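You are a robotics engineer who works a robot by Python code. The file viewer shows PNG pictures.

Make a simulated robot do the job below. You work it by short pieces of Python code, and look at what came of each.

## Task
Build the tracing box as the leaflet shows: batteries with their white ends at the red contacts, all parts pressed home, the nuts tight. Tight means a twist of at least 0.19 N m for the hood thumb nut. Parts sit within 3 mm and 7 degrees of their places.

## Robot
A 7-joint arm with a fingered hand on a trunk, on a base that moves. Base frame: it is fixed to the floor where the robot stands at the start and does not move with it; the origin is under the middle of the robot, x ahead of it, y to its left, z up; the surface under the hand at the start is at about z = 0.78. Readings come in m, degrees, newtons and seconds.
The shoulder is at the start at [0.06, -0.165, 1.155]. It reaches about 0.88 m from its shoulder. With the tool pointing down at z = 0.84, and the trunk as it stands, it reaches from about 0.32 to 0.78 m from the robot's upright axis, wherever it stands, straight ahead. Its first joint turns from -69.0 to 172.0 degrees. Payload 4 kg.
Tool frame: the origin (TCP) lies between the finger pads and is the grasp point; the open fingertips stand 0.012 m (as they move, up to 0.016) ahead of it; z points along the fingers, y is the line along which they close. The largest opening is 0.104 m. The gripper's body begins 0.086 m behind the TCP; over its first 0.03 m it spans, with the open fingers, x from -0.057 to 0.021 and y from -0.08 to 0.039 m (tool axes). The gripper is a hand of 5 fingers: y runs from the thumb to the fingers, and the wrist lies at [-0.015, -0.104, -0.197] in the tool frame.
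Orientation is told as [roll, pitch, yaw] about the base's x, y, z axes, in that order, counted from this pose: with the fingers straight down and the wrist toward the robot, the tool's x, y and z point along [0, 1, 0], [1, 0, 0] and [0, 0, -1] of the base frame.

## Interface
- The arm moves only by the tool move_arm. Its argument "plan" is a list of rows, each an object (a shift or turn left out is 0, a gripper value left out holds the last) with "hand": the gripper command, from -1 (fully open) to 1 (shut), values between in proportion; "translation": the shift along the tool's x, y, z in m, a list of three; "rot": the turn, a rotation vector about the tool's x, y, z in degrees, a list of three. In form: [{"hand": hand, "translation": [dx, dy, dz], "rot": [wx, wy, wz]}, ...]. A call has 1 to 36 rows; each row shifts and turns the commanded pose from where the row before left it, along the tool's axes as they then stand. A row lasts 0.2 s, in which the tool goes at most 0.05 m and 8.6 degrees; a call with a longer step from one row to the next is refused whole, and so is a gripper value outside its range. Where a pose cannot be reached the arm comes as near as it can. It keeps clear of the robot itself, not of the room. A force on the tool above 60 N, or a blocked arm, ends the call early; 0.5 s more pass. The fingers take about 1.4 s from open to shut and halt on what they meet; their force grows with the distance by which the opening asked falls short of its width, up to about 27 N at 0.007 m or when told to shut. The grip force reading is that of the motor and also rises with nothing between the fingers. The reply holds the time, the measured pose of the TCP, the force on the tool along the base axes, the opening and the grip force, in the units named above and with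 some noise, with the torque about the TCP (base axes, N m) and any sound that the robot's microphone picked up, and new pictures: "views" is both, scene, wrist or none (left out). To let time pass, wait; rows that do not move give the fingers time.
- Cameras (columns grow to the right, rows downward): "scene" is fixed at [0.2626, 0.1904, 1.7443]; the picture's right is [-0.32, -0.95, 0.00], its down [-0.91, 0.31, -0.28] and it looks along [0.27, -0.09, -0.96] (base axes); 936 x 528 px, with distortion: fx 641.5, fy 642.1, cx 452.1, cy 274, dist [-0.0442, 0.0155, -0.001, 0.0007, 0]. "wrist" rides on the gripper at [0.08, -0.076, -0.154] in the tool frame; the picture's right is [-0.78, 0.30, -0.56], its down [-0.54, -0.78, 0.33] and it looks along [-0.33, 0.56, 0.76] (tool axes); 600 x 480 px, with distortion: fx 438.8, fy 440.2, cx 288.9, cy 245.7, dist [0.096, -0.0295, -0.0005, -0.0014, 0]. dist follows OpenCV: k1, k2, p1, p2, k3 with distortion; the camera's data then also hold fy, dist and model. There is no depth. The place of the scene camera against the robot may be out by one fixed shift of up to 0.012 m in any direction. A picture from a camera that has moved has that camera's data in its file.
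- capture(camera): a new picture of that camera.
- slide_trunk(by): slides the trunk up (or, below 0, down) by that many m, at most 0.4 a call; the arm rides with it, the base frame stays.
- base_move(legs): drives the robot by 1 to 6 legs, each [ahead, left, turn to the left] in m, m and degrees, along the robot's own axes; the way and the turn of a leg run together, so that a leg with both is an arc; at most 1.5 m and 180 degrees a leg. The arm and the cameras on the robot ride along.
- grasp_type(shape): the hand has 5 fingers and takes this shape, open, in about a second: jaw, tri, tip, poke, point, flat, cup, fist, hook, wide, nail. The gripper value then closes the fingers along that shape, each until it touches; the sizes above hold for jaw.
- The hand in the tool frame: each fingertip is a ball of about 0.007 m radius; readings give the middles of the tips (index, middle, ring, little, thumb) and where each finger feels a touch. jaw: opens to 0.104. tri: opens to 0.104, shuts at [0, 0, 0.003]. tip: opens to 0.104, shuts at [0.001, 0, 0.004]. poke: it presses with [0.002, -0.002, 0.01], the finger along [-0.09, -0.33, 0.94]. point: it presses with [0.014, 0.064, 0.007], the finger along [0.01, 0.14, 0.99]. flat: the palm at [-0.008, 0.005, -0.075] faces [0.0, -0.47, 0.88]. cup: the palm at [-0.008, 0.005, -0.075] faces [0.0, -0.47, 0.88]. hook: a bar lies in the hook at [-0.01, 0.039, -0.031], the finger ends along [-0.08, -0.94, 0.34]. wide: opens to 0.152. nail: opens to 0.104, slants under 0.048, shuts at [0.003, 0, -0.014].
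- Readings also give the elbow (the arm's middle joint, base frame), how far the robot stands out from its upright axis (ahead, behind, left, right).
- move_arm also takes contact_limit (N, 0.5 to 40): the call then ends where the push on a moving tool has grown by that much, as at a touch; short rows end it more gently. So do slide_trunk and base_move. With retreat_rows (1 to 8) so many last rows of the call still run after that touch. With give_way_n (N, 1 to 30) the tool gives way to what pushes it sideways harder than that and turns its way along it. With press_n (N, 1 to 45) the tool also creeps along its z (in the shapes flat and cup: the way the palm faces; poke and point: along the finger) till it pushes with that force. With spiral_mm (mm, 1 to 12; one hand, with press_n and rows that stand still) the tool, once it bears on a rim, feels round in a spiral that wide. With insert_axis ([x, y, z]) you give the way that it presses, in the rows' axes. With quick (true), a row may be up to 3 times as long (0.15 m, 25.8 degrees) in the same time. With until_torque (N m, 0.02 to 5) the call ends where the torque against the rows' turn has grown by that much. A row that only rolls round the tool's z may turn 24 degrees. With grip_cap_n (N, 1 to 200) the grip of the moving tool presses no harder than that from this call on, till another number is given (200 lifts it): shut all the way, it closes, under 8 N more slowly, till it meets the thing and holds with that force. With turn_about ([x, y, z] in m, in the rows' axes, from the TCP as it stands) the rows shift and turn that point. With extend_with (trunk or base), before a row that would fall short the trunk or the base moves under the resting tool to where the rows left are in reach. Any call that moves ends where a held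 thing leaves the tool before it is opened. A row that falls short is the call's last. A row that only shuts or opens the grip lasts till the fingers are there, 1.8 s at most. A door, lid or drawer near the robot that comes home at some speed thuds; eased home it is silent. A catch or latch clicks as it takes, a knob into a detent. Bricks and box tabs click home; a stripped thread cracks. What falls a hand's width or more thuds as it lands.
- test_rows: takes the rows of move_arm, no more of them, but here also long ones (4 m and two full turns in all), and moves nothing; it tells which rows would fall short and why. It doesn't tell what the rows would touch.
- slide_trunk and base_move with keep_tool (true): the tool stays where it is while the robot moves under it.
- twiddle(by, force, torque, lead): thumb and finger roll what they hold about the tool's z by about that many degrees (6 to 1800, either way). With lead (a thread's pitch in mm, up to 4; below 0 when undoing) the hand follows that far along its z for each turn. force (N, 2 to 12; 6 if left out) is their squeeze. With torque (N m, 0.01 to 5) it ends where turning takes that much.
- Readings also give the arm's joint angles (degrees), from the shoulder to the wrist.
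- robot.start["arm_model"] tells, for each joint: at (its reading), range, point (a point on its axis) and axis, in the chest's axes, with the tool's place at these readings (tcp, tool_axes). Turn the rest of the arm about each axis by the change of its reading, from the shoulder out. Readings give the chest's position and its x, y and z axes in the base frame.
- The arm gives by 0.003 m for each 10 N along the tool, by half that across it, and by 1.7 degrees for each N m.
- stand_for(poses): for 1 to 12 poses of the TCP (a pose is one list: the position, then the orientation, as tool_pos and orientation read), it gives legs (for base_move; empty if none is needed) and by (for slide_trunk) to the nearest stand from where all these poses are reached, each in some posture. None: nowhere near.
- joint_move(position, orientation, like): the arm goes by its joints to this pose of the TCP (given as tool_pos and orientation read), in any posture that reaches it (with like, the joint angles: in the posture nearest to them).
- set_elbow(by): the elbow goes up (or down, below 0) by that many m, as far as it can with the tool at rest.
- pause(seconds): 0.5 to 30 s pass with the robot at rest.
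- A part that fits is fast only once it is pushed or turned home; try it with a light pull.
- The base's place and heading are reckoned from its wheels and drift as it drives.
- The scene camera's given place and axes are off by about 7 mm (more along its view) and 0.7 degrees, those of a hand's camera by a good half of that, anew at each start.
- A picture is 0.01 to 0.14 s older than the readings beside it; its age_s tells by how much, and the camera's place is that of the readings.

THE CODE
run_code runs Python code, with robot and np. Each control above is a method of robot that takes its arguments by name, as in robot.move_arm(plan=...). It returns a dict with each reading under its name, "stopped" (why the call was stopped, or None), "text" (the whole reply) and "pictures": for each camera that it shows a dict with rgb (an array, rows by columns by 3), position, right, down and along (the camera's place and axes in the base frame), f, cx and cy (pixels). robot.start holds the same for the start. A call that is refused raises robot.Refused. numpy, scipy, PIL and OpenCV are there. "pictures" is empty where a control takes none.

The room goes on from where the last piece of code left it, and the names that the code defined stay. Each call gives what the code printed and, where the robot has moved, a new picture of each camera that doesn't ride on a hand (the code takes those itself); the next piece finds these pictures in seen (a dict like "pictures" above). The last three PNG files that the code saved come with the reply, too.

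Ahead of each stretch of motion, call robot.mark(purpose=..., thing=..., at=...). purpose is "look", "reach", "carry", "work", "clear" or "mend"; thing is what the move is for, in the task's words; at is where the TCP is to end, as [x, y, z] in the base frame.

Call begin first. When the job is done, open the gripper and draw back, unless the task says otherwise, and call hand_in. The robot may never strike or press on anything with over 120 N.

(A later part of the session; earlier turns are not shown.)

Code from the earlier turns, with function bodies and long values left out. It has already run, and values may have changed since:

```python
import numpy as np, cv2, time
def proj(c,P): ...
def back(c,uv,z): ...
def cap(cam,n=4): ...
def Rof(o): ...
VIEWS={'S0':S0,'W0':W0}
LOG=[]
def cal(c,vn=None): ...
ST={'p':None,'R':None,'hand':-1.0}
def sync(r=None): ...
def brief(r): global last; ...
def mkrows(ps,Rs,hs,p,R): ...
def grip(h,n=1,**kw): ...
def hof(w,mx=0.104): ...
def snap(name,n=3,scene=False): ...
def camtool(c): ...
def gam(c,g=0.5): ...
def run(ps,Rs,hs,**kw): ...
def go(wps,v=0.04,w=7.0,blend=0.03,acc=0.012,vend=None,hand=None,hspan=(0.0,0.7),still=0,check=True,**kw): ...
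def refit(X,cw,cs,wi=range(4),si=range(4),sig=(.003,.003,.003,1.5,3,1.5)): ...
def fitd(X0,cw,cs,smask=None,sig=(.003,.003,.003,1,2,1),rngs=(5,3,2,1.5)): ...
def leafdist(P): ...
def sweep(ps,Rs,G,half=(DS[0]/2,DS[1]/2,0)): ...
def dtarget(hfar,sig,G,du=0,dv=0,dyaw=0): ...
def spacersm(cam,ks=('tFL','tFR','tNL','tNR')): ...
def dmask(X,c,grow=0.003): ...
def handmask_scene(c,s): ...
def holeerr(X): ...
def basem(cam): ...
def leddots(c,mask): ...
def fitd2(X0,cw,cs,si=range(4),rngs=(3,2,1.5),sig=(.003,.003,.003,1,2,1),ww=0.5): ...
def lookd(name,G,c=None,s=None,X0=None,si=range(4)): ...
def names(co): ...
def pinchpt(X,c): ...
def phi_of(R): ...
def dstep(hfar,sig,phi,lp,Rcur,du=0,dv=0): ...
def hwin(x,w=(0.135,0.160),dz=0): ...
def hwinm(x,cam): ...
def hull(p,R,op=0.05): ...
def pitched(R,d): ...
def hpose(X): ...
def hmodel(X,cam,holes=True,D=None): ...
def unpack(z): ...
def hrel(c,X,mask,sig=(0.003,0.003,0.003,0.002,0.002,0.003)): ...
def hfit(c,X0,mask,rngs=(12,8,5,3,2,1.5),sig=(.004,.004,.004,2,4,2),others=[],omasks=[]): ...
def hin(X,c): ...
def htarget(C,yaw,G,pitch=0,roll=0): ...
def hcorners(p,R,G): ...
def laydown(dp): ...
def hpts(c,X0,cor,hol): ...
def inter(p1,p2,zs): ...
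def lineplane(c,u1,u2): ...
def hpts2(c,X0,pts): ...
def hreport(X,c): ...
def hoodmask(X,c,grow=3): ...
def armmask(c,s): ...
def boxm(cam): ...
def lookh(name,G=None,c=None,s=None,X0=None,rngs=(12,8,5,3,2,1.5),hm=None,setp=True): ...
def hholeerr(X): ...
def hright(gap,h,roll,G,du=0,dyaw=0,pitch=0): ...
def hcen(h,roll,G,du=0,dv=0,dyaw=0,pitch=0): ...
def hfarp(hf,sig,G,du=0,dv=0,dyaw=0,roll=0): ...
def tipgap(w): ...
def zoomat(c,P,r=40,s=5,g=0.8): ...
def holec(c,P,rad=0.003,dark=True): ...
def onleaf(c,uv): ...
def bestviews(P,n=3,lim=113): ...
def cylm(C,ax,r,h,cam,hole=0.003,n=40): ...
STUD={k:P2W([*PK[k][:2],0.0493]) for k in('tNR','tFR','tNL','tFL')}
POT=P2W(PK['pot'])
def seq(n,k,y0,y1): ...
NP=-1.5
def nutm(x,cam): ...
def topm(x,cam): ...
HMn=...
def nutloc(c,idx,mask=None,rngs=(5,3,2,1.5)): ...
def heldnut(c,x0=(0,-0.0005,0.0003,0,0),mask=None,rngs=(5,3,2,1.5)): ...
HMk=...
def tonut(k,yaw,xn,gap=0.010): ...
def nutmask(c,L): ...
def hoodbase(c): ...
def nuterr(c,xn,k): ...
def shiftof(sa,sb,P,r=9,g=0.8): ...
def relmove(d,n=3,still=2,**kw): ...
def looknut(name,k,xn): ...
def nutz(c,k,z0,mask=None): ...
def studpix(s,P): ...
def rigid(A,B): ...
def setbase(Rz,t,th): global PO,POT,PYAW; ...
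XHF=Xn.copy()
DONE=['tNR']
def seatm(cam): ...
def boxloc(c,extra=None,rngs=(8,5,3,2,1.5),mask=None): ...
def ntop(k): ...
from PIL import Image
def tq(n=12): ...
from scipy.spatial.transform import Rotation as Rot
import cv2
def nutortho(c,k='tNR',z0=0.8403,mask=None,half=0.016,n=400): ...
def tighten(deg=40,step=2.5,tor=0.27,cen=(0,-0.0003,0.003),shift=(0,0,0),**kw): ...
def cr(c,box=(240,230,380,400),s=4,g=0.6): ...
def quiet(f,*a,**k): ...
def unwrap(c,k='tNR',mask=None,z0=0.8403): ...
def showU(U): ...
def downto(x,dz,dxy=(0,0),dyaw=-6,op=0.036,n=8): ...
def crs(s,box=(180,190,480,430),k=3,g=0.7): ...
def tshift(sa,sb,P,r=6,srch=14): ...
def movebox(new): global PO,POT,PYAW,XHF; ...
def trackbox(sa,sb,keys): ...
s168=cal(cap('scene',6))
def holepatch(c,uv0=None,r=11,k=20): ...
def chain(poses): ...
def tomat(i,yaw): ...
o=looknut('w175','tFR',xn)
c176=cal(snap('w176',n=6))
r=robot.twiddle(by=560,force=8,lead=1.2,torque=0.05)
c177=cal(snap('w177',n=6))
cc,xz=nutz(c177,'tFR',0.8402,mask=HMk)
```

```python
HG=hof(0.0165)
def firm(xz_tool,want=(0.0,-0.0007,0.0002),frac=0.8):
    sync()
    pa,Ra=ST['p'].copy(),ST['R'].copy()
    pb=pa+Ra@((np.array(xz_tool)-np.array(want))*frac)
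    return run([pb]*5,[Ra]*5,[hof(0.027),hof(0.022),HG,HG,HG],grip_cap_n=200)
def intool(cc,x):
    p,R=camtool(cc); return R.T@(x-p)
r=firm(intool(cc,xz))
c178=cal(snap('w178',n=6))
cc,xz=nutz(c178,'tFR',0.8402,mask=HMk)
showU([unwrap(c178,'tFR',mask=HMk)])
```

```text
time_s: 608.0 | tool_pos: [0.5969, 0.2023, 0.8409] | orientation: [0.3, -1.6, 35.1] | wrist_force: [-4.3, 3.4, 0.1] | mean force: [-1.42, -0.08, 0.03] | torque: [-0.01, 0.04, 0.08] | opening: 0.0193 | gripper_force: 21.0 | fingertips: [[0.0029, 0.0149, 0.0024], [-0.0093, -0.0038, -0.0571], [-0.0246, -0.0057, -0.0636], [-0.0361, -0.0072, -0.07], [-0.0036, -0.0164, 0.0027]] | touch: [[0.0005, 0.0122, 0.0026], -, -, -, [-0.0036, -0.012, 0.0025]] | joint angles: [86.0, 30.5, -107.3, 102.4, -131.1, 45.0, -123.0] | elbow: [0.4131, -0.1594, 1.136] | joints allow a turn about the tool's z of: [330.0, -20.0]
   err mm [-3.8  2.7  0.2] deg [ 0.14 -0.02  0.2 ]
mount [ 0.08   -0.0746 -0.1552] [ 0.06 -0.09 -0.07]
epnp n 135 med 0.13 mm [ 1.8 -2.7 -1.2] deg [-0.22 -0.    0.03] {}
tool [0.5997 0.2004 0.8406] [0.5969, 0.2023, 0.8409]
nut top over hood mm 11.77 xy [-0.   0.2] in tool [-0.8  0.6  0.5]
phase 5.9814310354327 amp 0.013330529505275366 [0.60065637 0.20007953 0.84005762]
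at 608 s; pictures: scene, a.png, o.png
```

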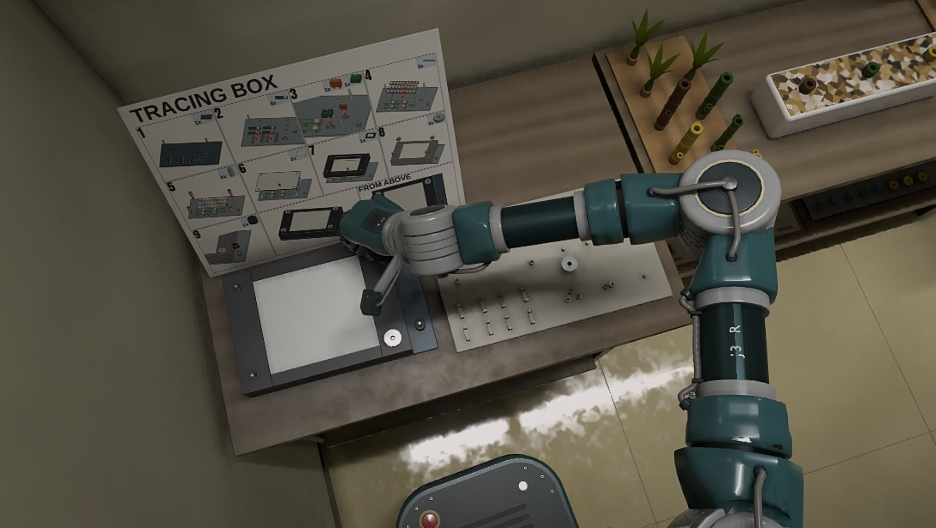

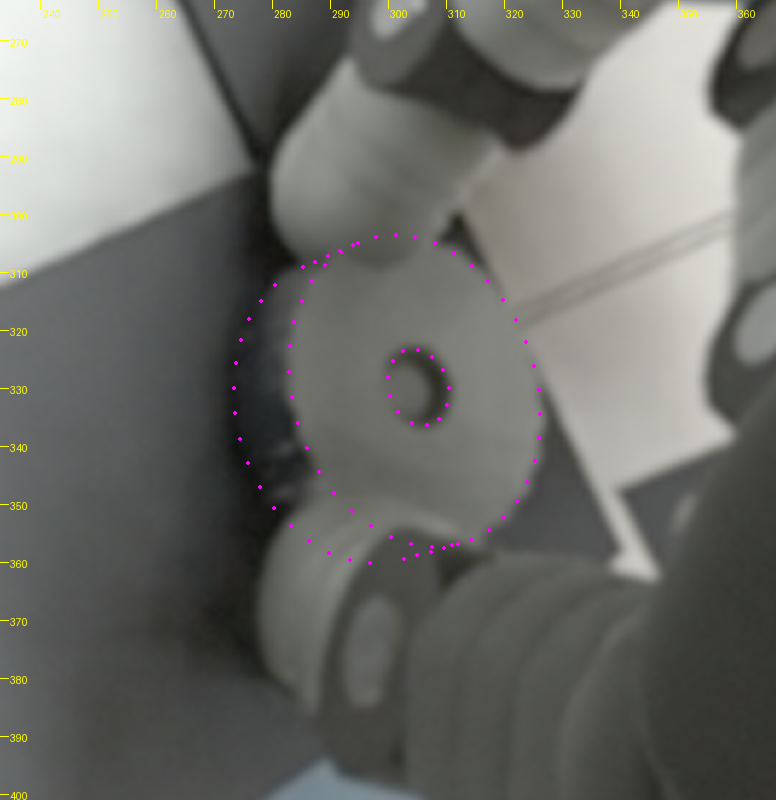

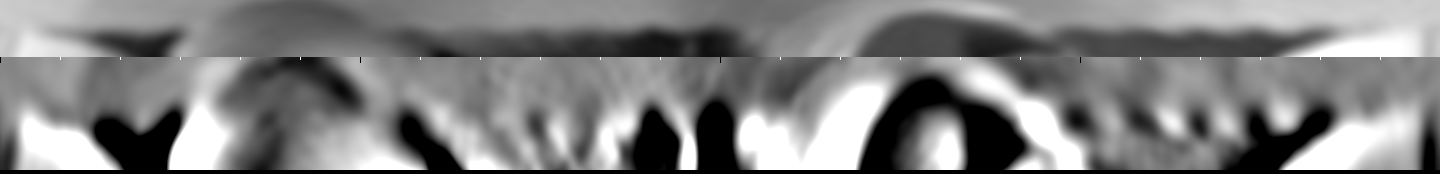

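```python
def tighten(deg=40,step=2.5,tor=0.27,cen=(0,-0.0003,0.003),shift=(0,0,0),h=None,**kw):
    sync()
    h=HG if h is None else h
    pa,Ra=ST['p'].copy(),ST['R'].copy()
    cw=pa+Ra@np.array(cen)
    n=int(round(deg/step))
    ps=[];Rs=[]
    for i in range(1,n+1):
        Q=Rot.from_euler('z',-step*i,degrees=True).as_matrix()
        ps.append(cw+Q@(pa-cw)+np.array(shift)*i/n); Rs.append(Q@Ra)
    t=robot.test_rows(plan=mkrows(ps,Rs,[h]*n,pa,Ra))['text']
    if not t.startswith('every row is in reach'):
        print(t); return None
    return run(ps,Rs,[h]*n,until_torque=tor,**kw)
def nutstate(name,k,n=6):
    c=cal(snap(name,n=n))
    cc,x=nutz(c,k,0.8402,mask=HMk)
    showU([unwrap(c,k,mask=HMk)])
    t=intool(cc,x); R=Rof(last['orientation']); F=np.array(last['wrist_force'])
    d=-(R@t); print('T about nut %.3f'%(last['torque'][2]+d[0]*F[1]-d[1]*F[0]),'F tool',(R.T@F).round(1),'G',last['gripper_force'],'stopped',last['stopped'])
    return c,t
r=tighten(12,4,0.14,cen=(-0.0005,0.0,0.003))
c179,t_=nutstate('w179','tFR')
```

```text
time_s: 609.1 | tool_pos: [0.5973, 0.2013, 0.8412] | orientation: [0.3, -2.0, 23.3] | wrist_force: [-2.4, 5.0, 0.5] | torque: [0.01, 0.02, 0.11] | opening: 0.0211 | gripper_force: 18.3 | fingertips: [[0.001, 0.0152, 0.0033], [-0.0089, -0.0023, -0.058], [-0.0253, -0.0039, -0.0659], [-0.0368, -0.0045, -0.07], [0.001, -0.0158, 0.0033]] | touch: [[-0.0001, 0.0133, 0.003], -, -, -, [-0.0003, -0.0109, 0.0031]] | joint angles: [83.8, 29.1, -104.9, 104.4, -138.4, 55.3, -108.6] | elbow: [0.4135, -0.153, 1.1248] | joints allow a turn about the tool's z of: [320.0, -30.0]
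   err mm [ 0.3 -1.1  0.3] deg [ 0.16 -0.37  0.2 ]
mount [ 0.08   -0.0737 -0.1556] [ 0.11 -0.    0.02]
epnp n 133 med 0.12 mm [-0.5  0.8 -1.5] deg [-0.3   0.03  0.52] {}
tool [0.599  0.203  0.8411] [0.5973, 0.2013, 0.8412]
nut top over hood mm 11.74 xy [0.  0.3] in tool [-3.3  0.4  1.1]
phase 8.043997639148486 amp 0.012576879397060734 [0.60073087 0.20023368 0.8400227 ]
T about nut 0.108 F tool [ 5.5 -0.2 -0.5] G 18.3 stopped None
at 609 s; pictures: scene, a.png, o.png
```

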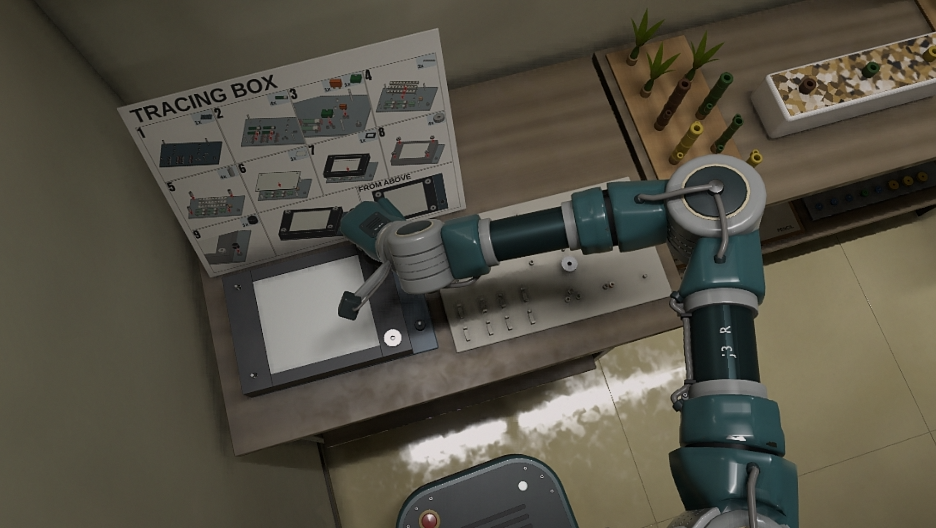

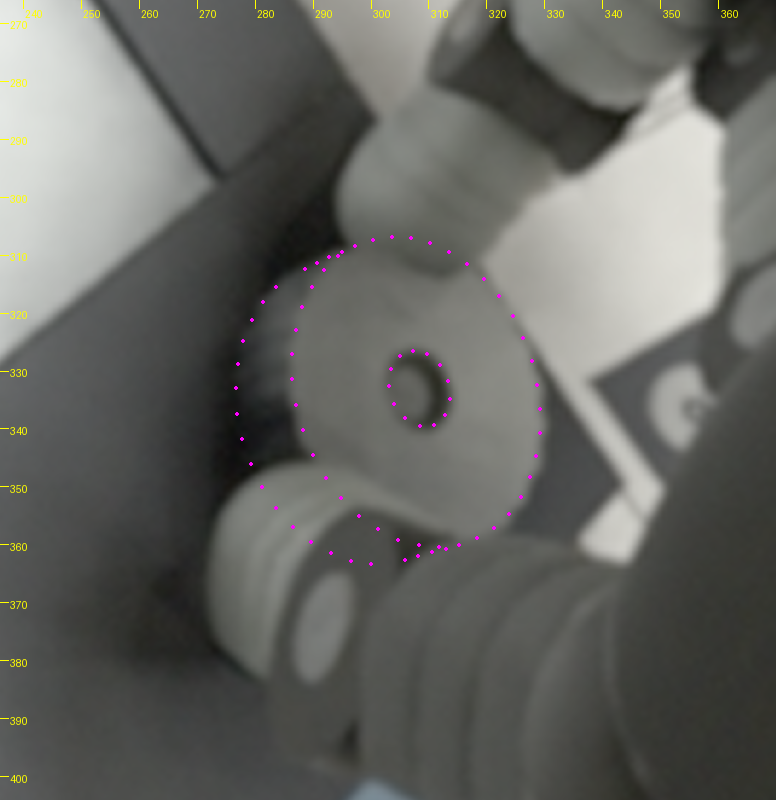

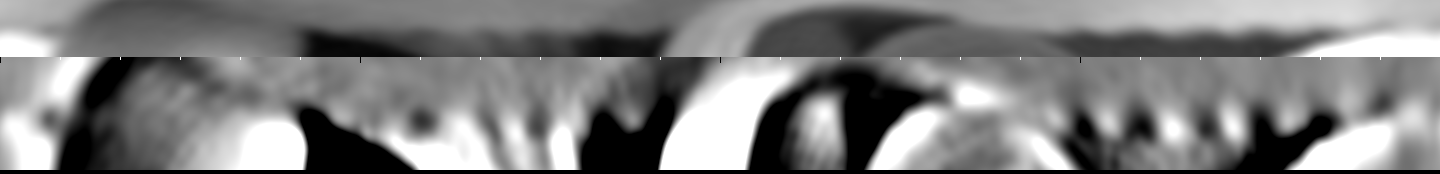

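```python
def recentre(t,frac=0.5,want=(0.0,-0.0007,0.0002),op=0.032):
    sync()
    pa,Ra=ST['p'].copy(),ST['R'].copy()
    pb=pa+Ra@((np.array(t)-np.array(want))*np.array([frac,frac,0.8]))
    return run([pa,(pa+pb)/2,pb,pb],[Ra]*4,[hof(op)]*4)
r=recentre(t_,0.5)
c180,t_=nutstate('w180','tFR',4)
```

```text
time_s: 611.9 | tool_pos: [0.6004, 0.1987, 0.8405] | orientation: [0.3, -1.6, 23.0] | wrist_force: [0.2, -0.6, 0.1] | torque: [0.0, 0.0, 0.01] | opening: 0.0303 | gripper_force: 0.0 | fingertips: [[0.0004, 0.023, 0.0045], [-0.008, -0.0037, -0.0483], [-0.0251, -0.0066, -0.0557], [-0.0363, -0.0082, -0.062], [0.0, -0.024, 0.0028]] | joint angles: [83.9, 29.1, -104.9, 103.8, -137.6, 55.1, -109.3] | elbow: [0.4144, -0.1493, 1.126] | joints allow a turn about the tool's z of: [320.0, -30.0]
   err mm [ 1.9 -1.3 -0. ] deg [-0.16  0.37 -0.3 ]
mount [ 0.0776 -0.0764 -0.1548] [ 0.19 -0.08 -0.11]
epnp n 129 med 0.11 mm [ 0.6  3.1 -0.6] deg [-0.31  0.02  0.21] {}
tool [0.6017 0.1998 0.8404] [0.6004, 0.1987, 0.8405]
nut top over hood mm 11.91 xy [-0.1  0.2] in tool [ 0.7 -0.8  0.2]
phase 9.134605081187619 amp 0.0182819070331463 [0.60063171 0.20011813 0.84019038]
T about nut 0.009 F tool [-0.6 -0.  -0.1] G 0.0 stopped None
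at 612 s; pictures: scene, a.png, o.png
```

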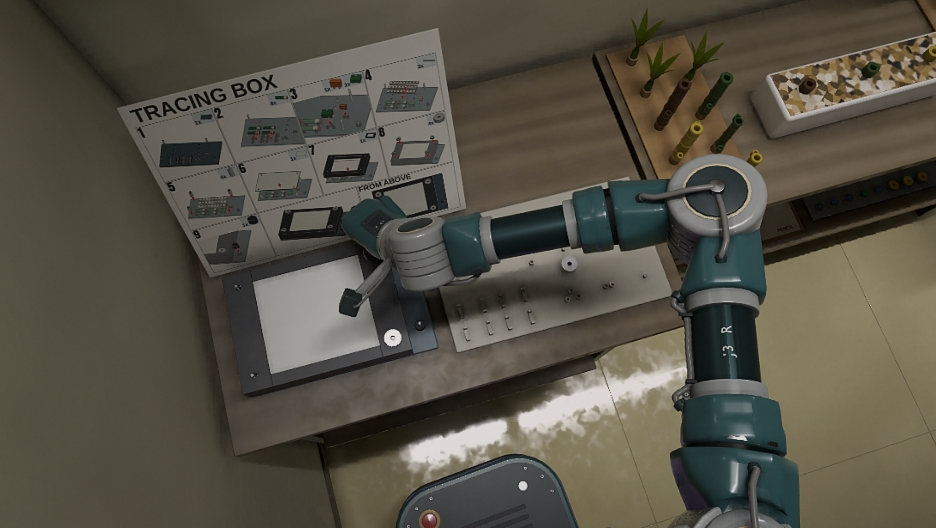

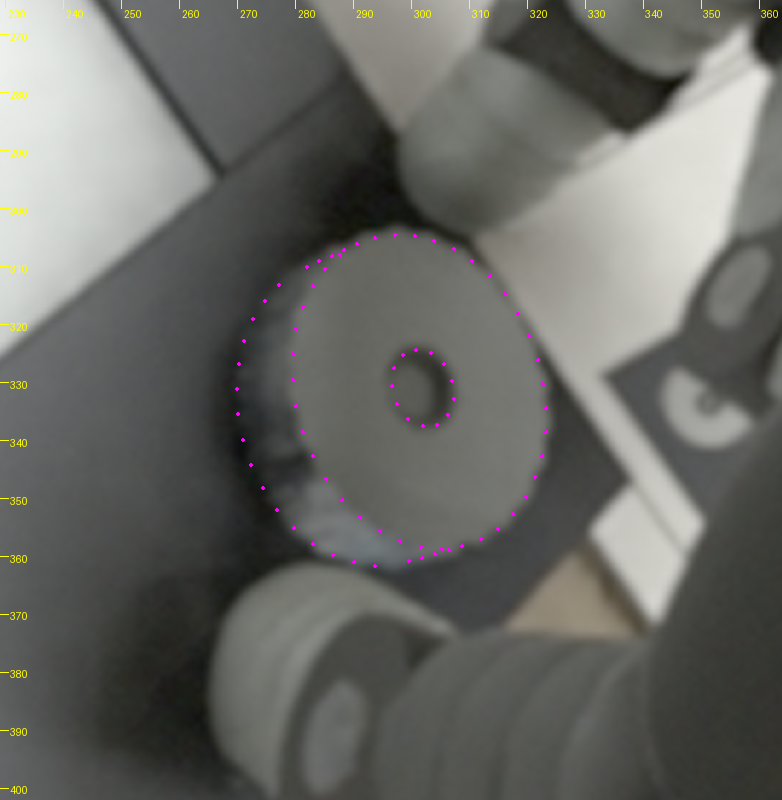

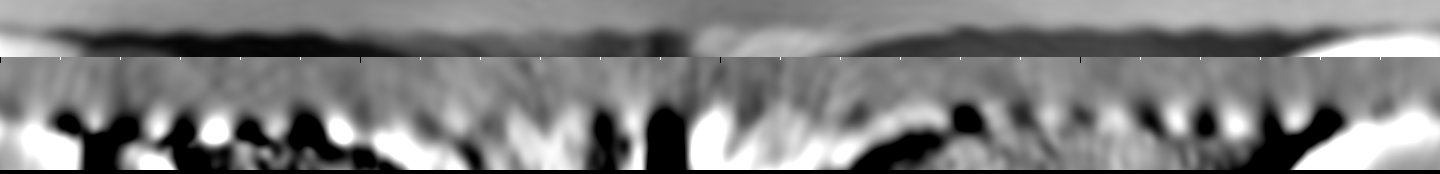

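```python
HG=hof(0.013)
sync()
r=grip(HG,4,grip_cap_n=200)
r=tighten(22,4.4,0.21,cen=(0.0003,-0.0007,0.003))
c181,t_=nutstate('w181','tFR')
```

```text
time_s: 613.7 | tool_pos: [0.6008, 0.1988, 0.8405] | orientation: [0.3, -1.7, 23.0] | wrist_force: [1.7, 1.4, -0.1] | mean force: [0.64, 0.17, 0.6] | torque: [-0.02, 0.0, -0.01] | opening: 0.0136 | gripper_force: 1.6 | fingertips: [[0.001, 0.0134, 0.0043], [-0.0083, -0.0031, -0.0553], [-0.0249, -0.006, -0.0629], [-0.0359, -0.0067, -0.0684], [-0.0004, -0.0163, 0.0035]] | touch: [[0.0008, 0.0108, 0.004], -, -, -, [-0.0002, -0.0122, 0.0034]] | joint angles: [83.9, 29.1, -104.9, 103.8, -137.7, 55.1, -109.3] | elbow: [0.4144, -0.1493, 1.126] | joints allow a turn about the tool's z of: [320.0, -30.0]
   err mm [0.4 0.1 0. ] deg [ 0.04 -0.09  0.  ]
time_s: 615.2 | tool_pos: [0.6011, 0.1987, 0.8413] | orientation: [0.1, -1.9, 1.0] | wrist_force: [2.4, 0.0, 0.4] | torque: [-0.02, 0.01, 0.0] | opening: 0.0138 | gripper_force: 2.4 | fingertips: [[-0.0001, 0.0137, 0.0047], [-0.0089, -0.0043, -0.049], [-0.0252, -0.0069, -0.0579], [-0.0355, -0.0085, -0.0642], [-0.001, -0.017, 0.0034]] | touch: [[0.0001, 0.0112, 0.0054], -, -, -, [-0.0001, -0.0132, 0.0031]] | joint angles: [81.4, 23.8, -102.2, 103.4, -141.9, 74.0, -88.6] | elbow: [0.4265, -0.1236, 1.113] | joints allow a turn about the tool's z of: [290.0, -60.0]
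   err mm [0.4 0.2 0.8] deg [-0.2  -0.2  -0.01]
mount [ 0.0793 -0.0759 -0.1536] [-0.07 -0.02  0.03]
epnp n 98 med 0.24 mm [0.3 1.5 1.4] deg [-0.18  0.08  0.34] {}
tool [0.6012 0.1993 0.8419] [0.6011, 0.1987, 0.8413]
nut top over hood mm 11.84 xy [0.  0.1] in tool [ 0.7 -0.5  1.8]
phase 13.329139741285193 amp 0.006708564549091574 [0.60073344 0.20004437 0.84012896]
T about nut 0.002 F tool [-0.   2.4 -0.3] G 2.4 stopped None
at 615 s; pictures: scene, a.png, o.png
```

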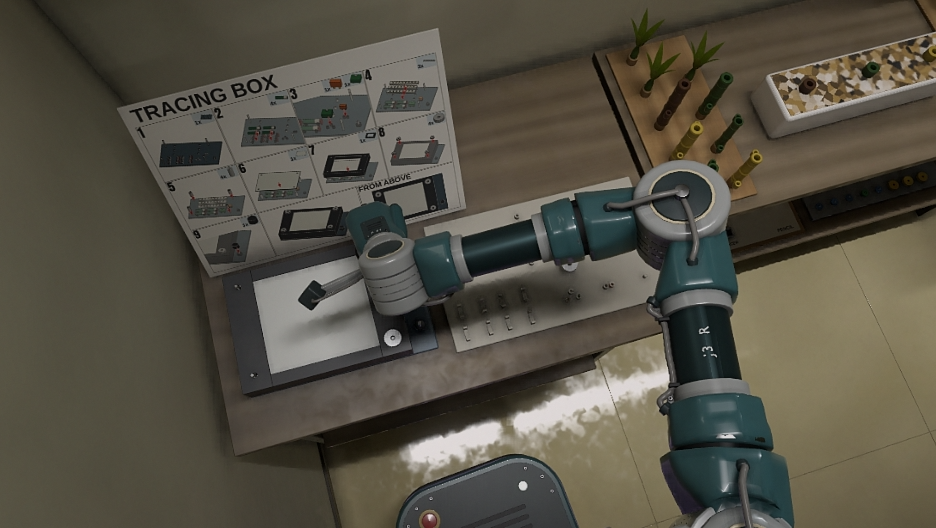

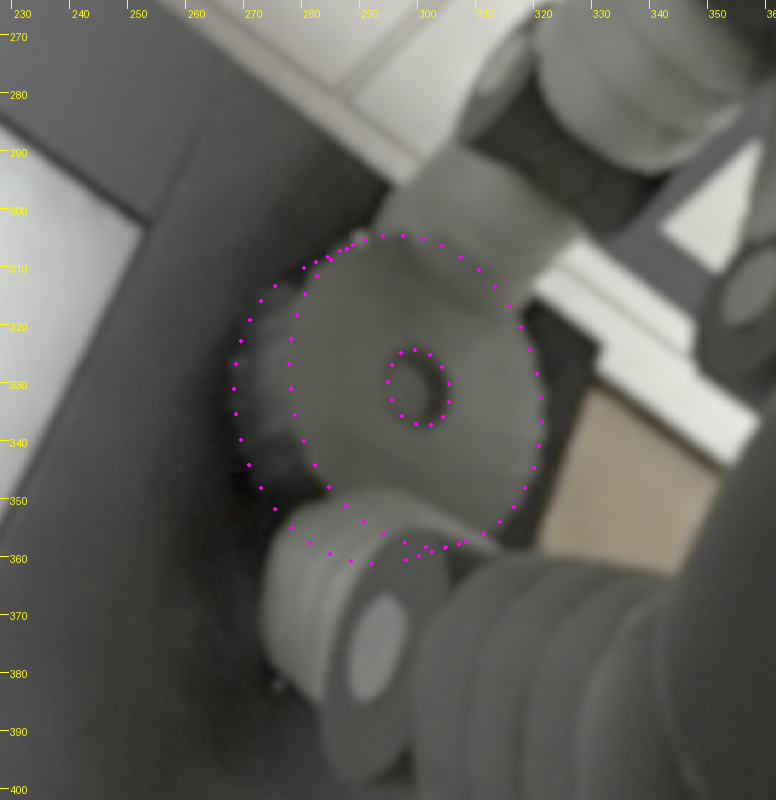

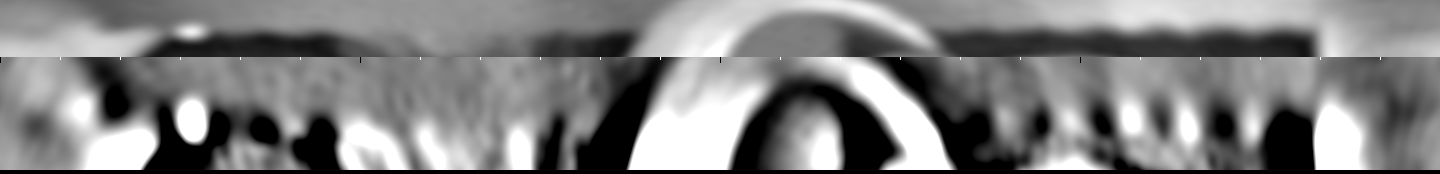

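```python
sync()
pa,Ra=ST['p'].copy(),ST['R'].copy()
pb=pa+Ra@np.array([0,0,0.0010])
r=run([pb]*4,[Ra]*4,[1]*4,grip_cap_n=200)
c182,t_=nutstate('w182','tFR')
```

```text
time_s: 616.5 | tool_pos: [0.601, 0.1998, 0.8402] | orientation: [0.2, -2.0, 1.1] | wrist_force: [3.4, 3.2, -0.1] | mean force: [2.5, 2.09, 1.5] | torque: [-0.03, -0.02, 0.02] | opening: 0.0076 | gripper_force: 27.0 | fingertips: [[0.0017, 0.0102, 0.0051], [-0.0088, -0.0031, -0.0584], [-0.0256, -0.0048, -0.0654], [-0.0361, -0.0049, -0.0699], [-0.0086, -0.0128, 0.0022]] | touch: [[0.0026, 0.0098, 0.004], -, -, -, [-0.0076, -0.0125, 0.0019]] | joint angles: [81.3, 23.7, -102.2, 103.2, -142.0, 73.8, -88.6] | elbow: [0.4268, -0.1235, 1.1123] | joints allow a turn about the tool's z of: [290.0, -60.0]
   err mm [-0.1  1.1 -0.1] deg [ 0.1 -0.1  0.1]
mount [ 0.0807 -0.0746 -0.1545] [-0.03 -0.1  -0.16]
epnp n 95 med 0.14 mm [0.3 0.9 0.4] deg [-0.15  0.06  0.22] {}
tool [0.6024 0.2014 0.8407] [0.601, 0.1998, 0.8402]
nut top over hood mm 11.99 xy [0.1 0.2] in tool [-1.2 -1.6  0.4]
phase 3.729043131553507 amp 0.009640807954991015 [0.60077787 0.20012637 0.84027443]
T about nut 0.021 F tool [3.1 3.5 0.2] G 27.0 stopped None
at 617 s; pictures: scene, a.png, o.png
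```

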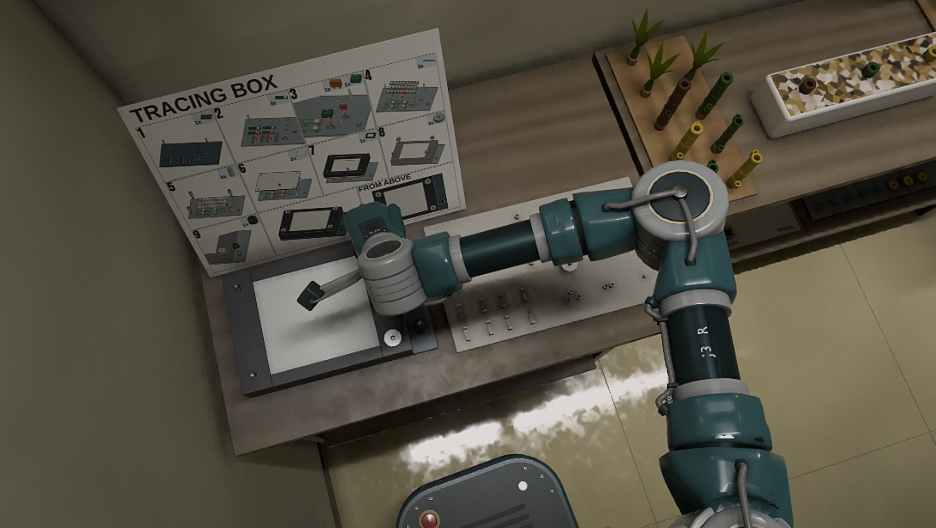

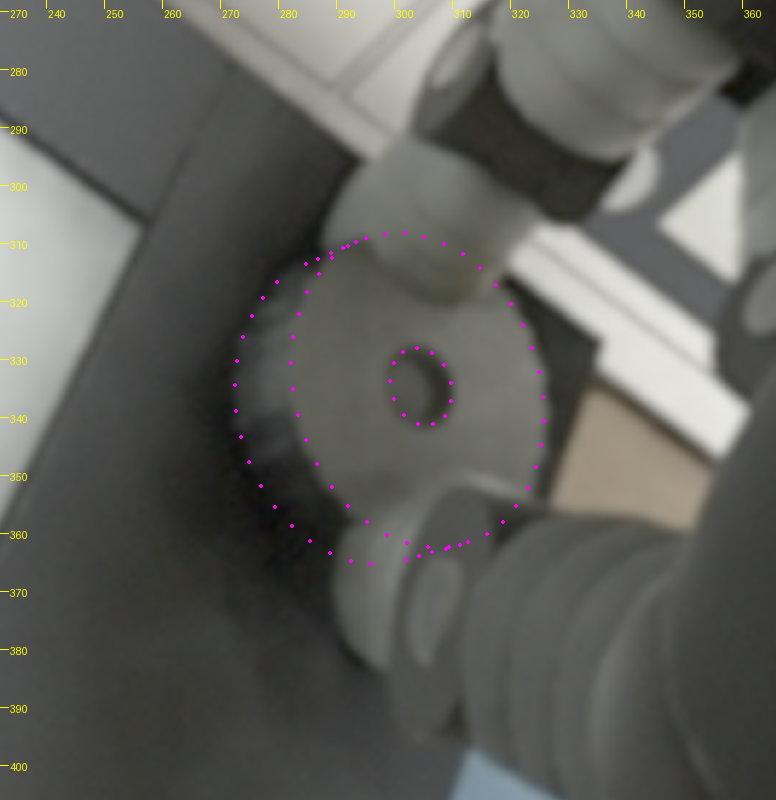

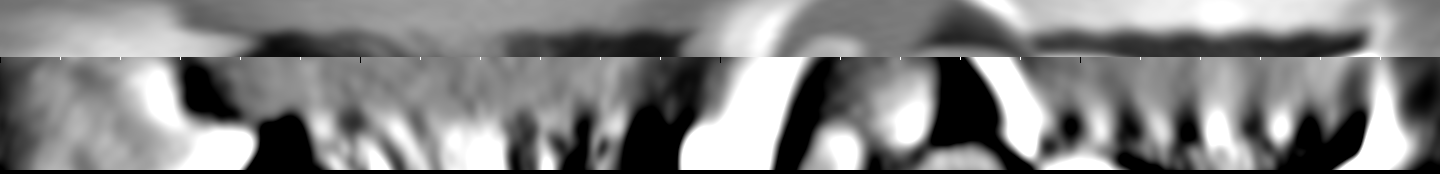

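```python
sync()
r=grip(hof(0.036),1)
sync()
pa,Ra=ST['p'].copy(),ST['R'].copy()
ys=[8,16,24,31,35,33,30,30]
r=run([pa+[0,0,0.0005]]*len(ys),[Rof([0,NP,y]) for y in ys],[hof(0.036)]*len(ys))
c183,t_=nutstate('w183','tFR',6)
Image.fromarray(np.clip(np.hstack([holepatch(c,proj(cc_,np.array([x_]))[0]) for c,(cc_,x_) in [(c,quiet(nutz,c,'tFR',0.8402,mask=HMn)) for c in (c177,c180,c183)]]),0,255).astype(np.uint8)).save('w.png')
```

```text
time_s: 619.0 | tool_pos: [0.6083, 0.193, 0.8435] | orientation: [-0.1, -2.1, 1.1] | wrist_force: [14.0, -11.0, 4.5] | mean force: [11.1, -6.56, 2.86] | torque: [-0.09, 0.06, 0.38] | opening: 0.0442 | gripper_force: 0.0 | fingertips: [[-0.0002, 0.0255, 0.0047], [-0.0077, -0.0038, -0.0486], [-0.0252, -0.0066, -0.0559], [-0.0364, -0.008, -0.0621], [-0.0017, -0.0282, 0.0021]] | touch: [-, -, -, -, [0.0025, -0.0353, 0.0046]] | joint angles: [81.9, 23.9, -102.0, 102.8, -141.5, 73.8, -89.6] | elbow: [0.427, -0.1241, 1.1134] | joints allow a turn about the tool's z of: [290.0, -60.0]
   err mm [ 7.3 -6.8  3.3] deg [-0.3  -0.11 -0.01]
time_s: 621.3 | tool_pos: [0.6003, 0.1986, 0.8404] | orientation: [0.6, -1.5, 29.9] | wrist_force: [-0.1, 0.3, -0.2] | torque: [0.02, -0.01, 0.01] | opening: 0.038 | gripper_force: 0.0 | fingertips: [[-0.0002, 0.0255, 0.0047], [-0.0077, -0.0038, -0.0486], [-0.0252, -0.0066, -0.0559], [-0.0373, -0.0078, -0.0621], [0.0002, -0.0262, 0.0025]] | joint angles: [84.6, 30.5, -105.4, 103.0, -133.9, 49.4, -117.8] | elbow: [0.4114, -0.1599, 1.1319] | joints allow a turn about the tool's z of: [320.0, -30.0]
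   err mm [-8.   5.6 -3.6] deg [ 0.52  0.3  -0.08]
mount [ 0.0792 -0.0758 -0.1553] [-0.03 -0.03  0.12]
epnp n 52 med 0.12 mm [ 0.1 -2.4  0.2] deg [ 0.05 -0.01 -0.14] {}
tool [0.6007 0.1954 0.8416] [0.6003, 0.1986, 0.8404]
nut top over hood mm 14.71 xy [0.  0.1] in tool [ 4.   2.4 -1.3]
phase 2.4814498614672575 amp 0.0008050722510536948 [0.60073653 0.19999264 0.84299532]
T about nut 0.010 F tool [0.3 0.1 0.2] G 0.0 stopped None
at 621 s; pictures: scene, o.png, a.png, w.png
```

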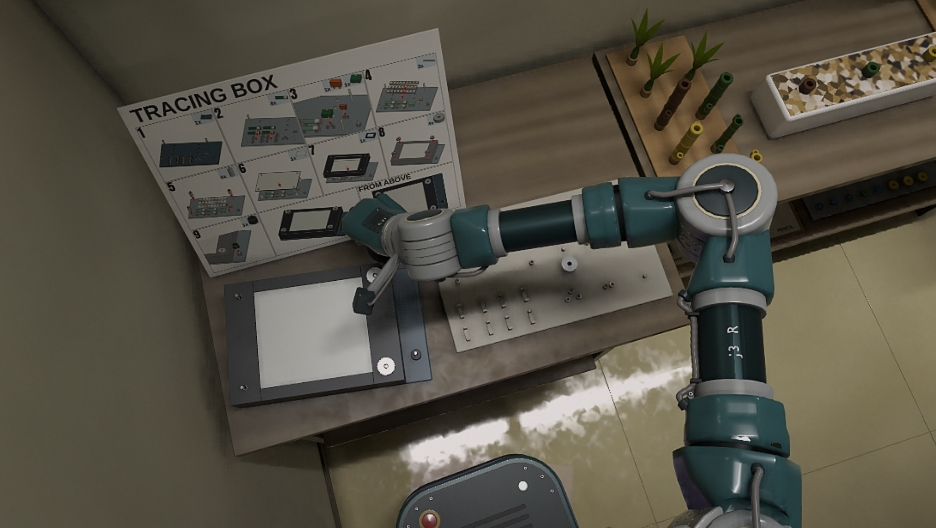

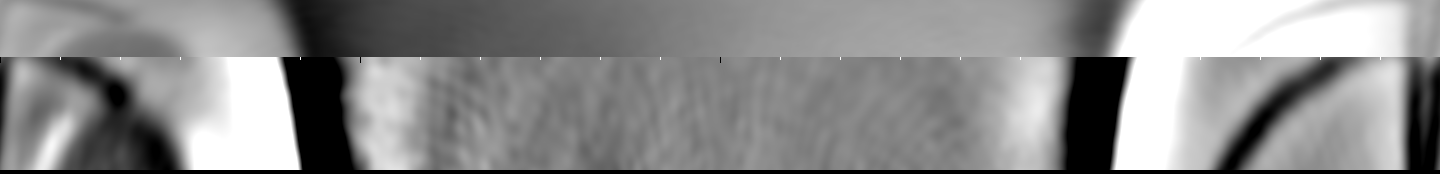

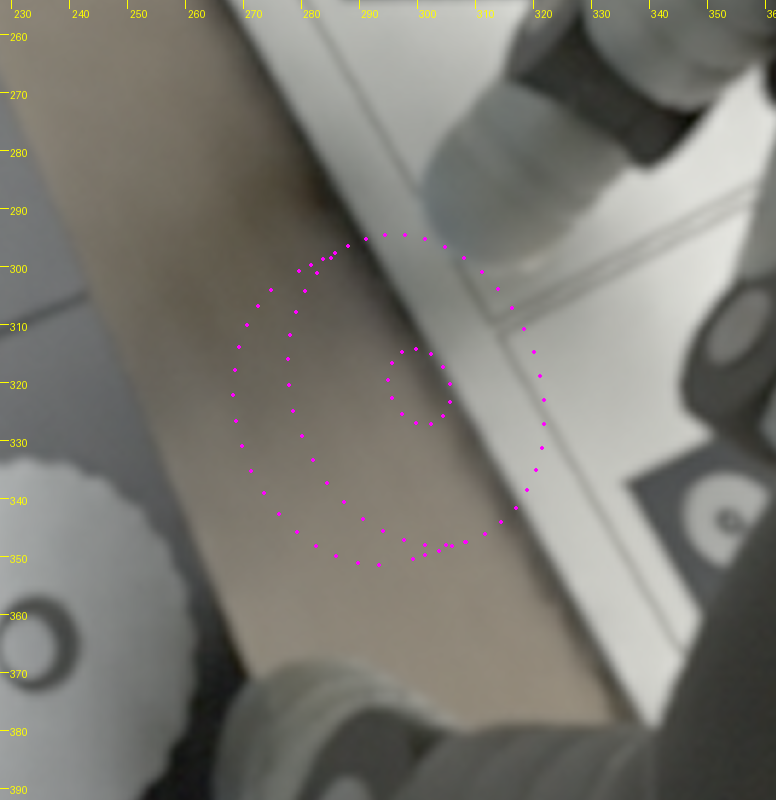

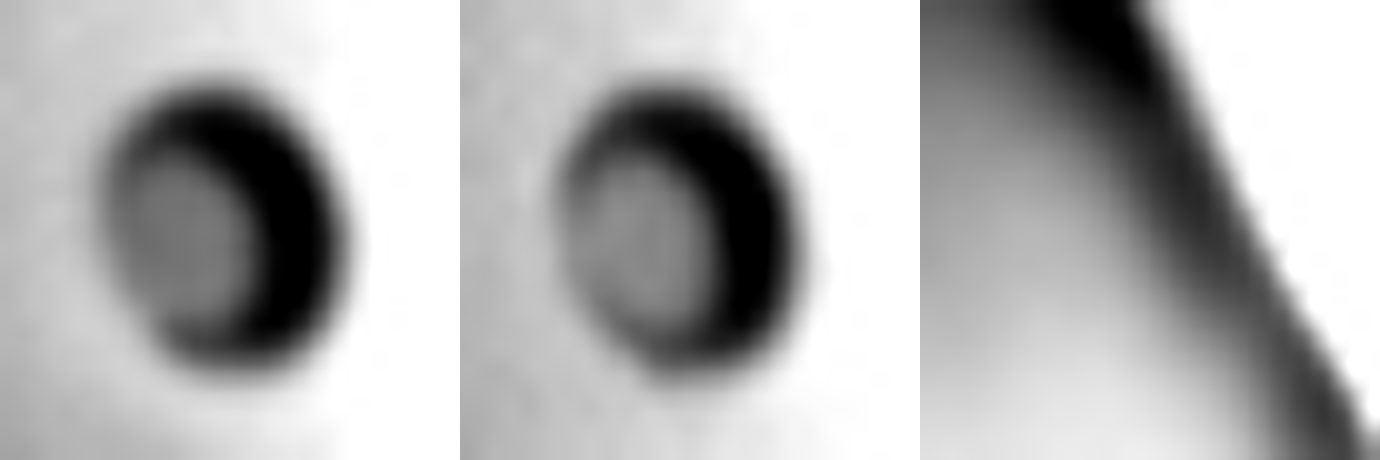

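```python
s183=cal(cap('scene',8))
Image.fromarray(np.vstack([crs(s168),crs(s183)])).save('o.png')
Image.fromarray(np.clip(gam(c183,0.7)['rgb'],0,255).astype(np.uint8)).resize((1200,960)).save('w.png')
print(LOG[-1]['time_s'], [ (L['time_s']) for L in LOG[-8:]])
```

```text
621.3 [608.0, 609.1, 611.9, 613.7, 615.2, 616.5, 619.0, 621.3]
at 621 s; pictures: o.png, w.png
```

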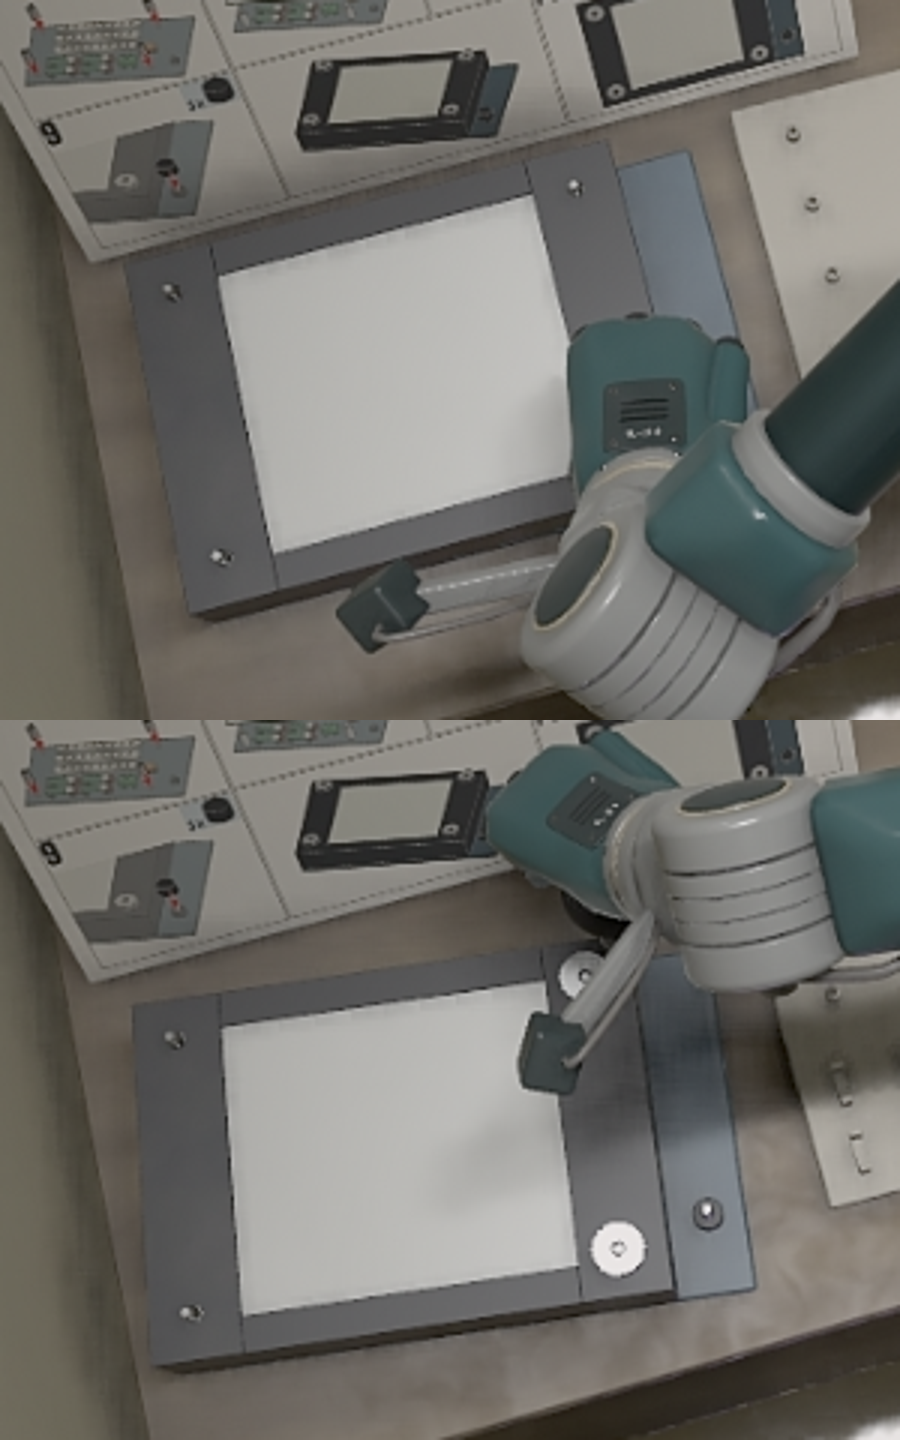

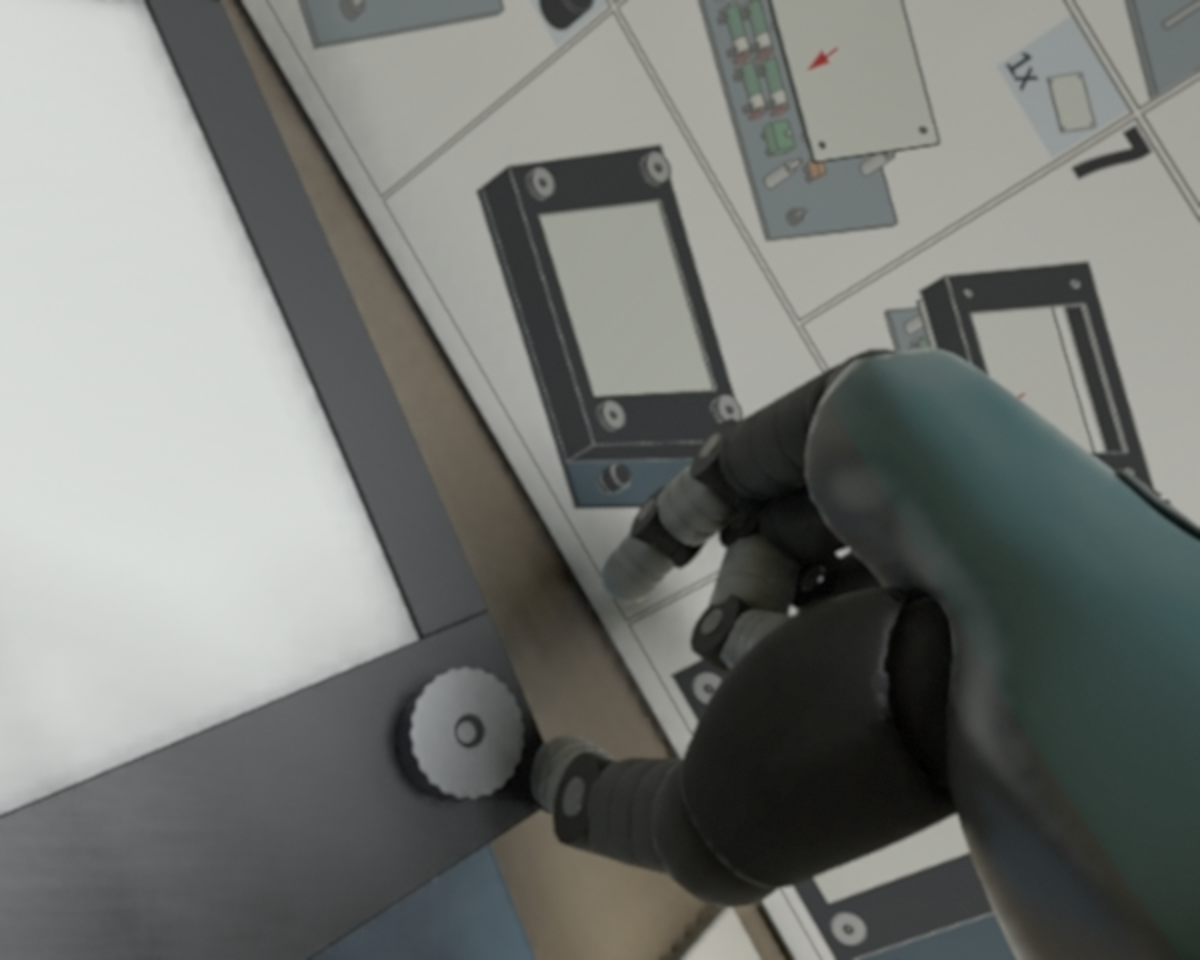

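```python
def tfind(sa,Pa,sb,uvb,r=5,srch=5):
    ua=proj(sa,np.array([Pa]))[0]
    A=cv2.getRectSubPix(gam(sa,0.8)['rgb'].astype(np.float32).mean(2),(2*r+1,2*r+1),tuple(map(float,ua)))
    B=cv2.getRectSubPix(gam(sb,0.8)['rgb'].astype(np.float32).mean(2),(2*(r+srch)+1,2*(r+srch)+1),tuple(map(float,uvb)))
    k=6
    M=cv2.matchTemplate(cv2.resize(B,None,fx=k,fy=k,interpolation=cv2.INTER_CUBIC),cv2.resize(A,None,fx=k,fy=k,interpolation=cv2.INTER_CUBIC),cv2.TM_CCOEFF_NORMED)
    _,mx,_,loc=cv2.minMaxLoc(M)
    return back(sb,np.array([np.array(uvb)+np.array(loc)/k-srch]),Pa[2])[0],mx
new={}
for k,uv in [('tFL',(180+175/3,190+320/3)),('tNL',(180+191/3,190+592/3))]:
    Pa=np.r_[STUD[k][:2],0.835]
    Q,mx=tfind(s168,Pa,s183,uv); print(k,Q,mx); new[k]=Q
for k,uv in [('tNR',(180+618/3,190+528/3)),('tFR',(180+585/3,190+255/3))]:
    Q=back(s183,np.array([uv]),0.840)[0]; print(k,Q); 
    if k=='tNR': new[k]=Q
BOX2=dict(PO=PO.copy(),PYAW=PYAW,POT=POT.copy(),STUD={k:v.copy() for k,v in STUD.items()},XHF=XHF.copy())
movebox(new)
print(STUD,PO,PYAW)
cc,xz=nutz(c183,'tFR',0.8402,mask=HMn)
showU([unwrap(c183,'tFR',mask=HMn)])
for nm,uv in [('table front-left corner',(235,455)),('table front edge',(600,355)),('table left edge far',(200,270))]:
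    print(nm,back(s183,np.array([uv]),0.785)[0])
```

```text
tFL [0.60157631 0.40822195 0.835     ] 0.9190579652786255
tNL [0.46832589 0.43408075 0.835     ] 0.9399062395095825
tNR [0.4279014  0.23084945 0.84      ]
tFR [0.56179105 0.2048569  0.84      ]
box turned -6.83 centre mm [-25.4  11.9   0. ] res [[-0.1, -0.3], [-0.2, -0.2], [0.3, 0.5]]
{'tNR': array([0.42819156, 0.2313617 , 0.83837245]), 'tFR': array([0.56201903, 0.20537765, 0.83837245]), 'tNL': array([0.46810948, 0.43384134, 0.83837245]), 'tFL': array([0.60150256, 0.40794911, 0.83837245])} [0.51495566 0.31963245 0.78907245] -11.106979082091769
epnp n 115 med 0.24 mm [-0.5  0.4 -0.5] deg [-0.15  0.12  0.26] {}
tool [0.6001 0.1982 0.8408] [0.6003, 0.1986, 0.8404]
nut top over hood mm 12.45 xy [-0.3  0.5] in tool [ 25.9 -29.4  -0.3]
phase 13.172345102684396 amp 0.02922358558514206 [0.56168728 0.20585464 0.84073224]
table front-left corner [0.38693161 0.48174742 0.785     ]
table front edge [ 0.34521759 -0.07687641  0.785     ]
table left edge far [0.68056913 0.46551451 0.785     ]
at 621 s; pictures: a.png, o.png
```

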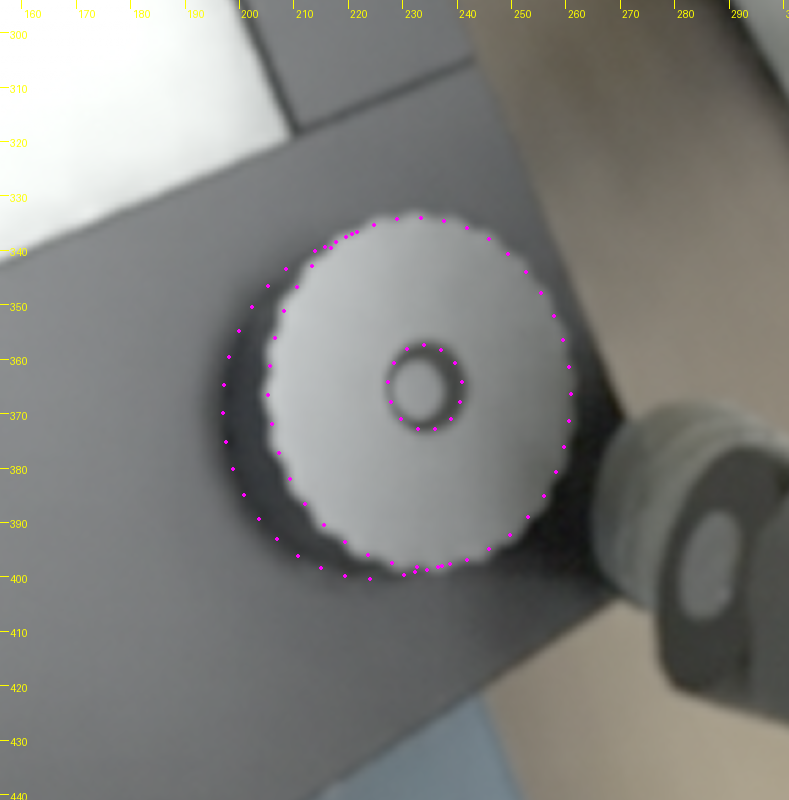

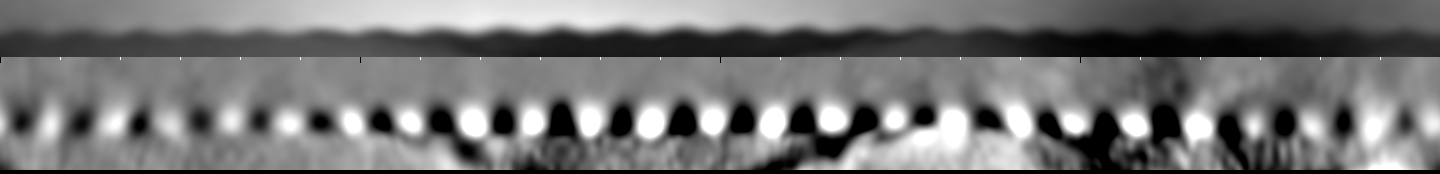

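```python
sync()
pa,Ra=ST['p'].copy(),ST['R'].copy()
n_=pa+Ra@np.array([0.0259,-0.0294,-0.0003])
print(chain([(n_+[0,0,0.013],Rof([0,NP,46])),(n_,Rof([0,NP,40])),(n_,Rof([0,NP,-35]))]))
robot.mark(purpose='mend',thing='thumb nut',at=[float(v) for v in n_])
hov=n_+[0,0,0.0135]
r=go([(pa+[0.001,-0.001,0.016],Ra),(hov+[0,0,0.002],Rof([0,NP,46])),(hov,Rof([0,NP,46]))],v=0.02,w=6,blend=0.003,hand=hof(0.036),still=1)
c184=cal(snap('w184',n=4))
cc,xz=nutz(c184,'tFR',0.8402,mask=HMn)
showU([unwrap(c184,'tFR',mask=HMn)])
```

```text
every row is in reach
time_s: 622.6 | tool_pos: [0.5626, 0.2052, 0.8533] | orientation: [-0.2, -1.4, 46.0] | wrist_force: [1.1, 0.2, -0.8] | torque: [-0.01, -0.02, 0.0] | opening: 0.0379 | gripper_force: 0.0 | fingertips: [[-0.0002, 0.0255, 0.0047], [-0.0077, -0.0038, -0.0486], [-0.0252, -0.0066, -0.0559], [-0.0373, -0.0078, -0.0621], [0.0002, -0.0262, 0.0025]] | joint angles: [87.9, 33.0, -107.9, 108.1, -126.4, 42.0, -133.2] | elbow: [0.4042, -0.1735, 1.147] | joints allow a turn about the tool's z of: [330.0, -20.0]
   err mm [ 0.7 -1.2 -0.4] deg [-0.21 -0.07 -0.01]
mount [ 0.0798 -0.075  -0.155 ] [-0.01 -0.16  0.04]
epnp n 162 med 0.16 mm [ 1.2  0.7 -1. ] deg [-0.12  0.08 -0.72] {}
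tool [0.5642 0.2063 0.8526] [0.5626, 0.2052, 0.8533]
nut top over hood mm 12.49 xy [-0.1  0.5] in tool [ 1.3 -2.2 11.8]
phase 13.379046111375633 amp 0.020729076283248684 [0.56189563 0.20586946 0.84076051]
at 623 s; pictures: scene, a.png, o.png
```

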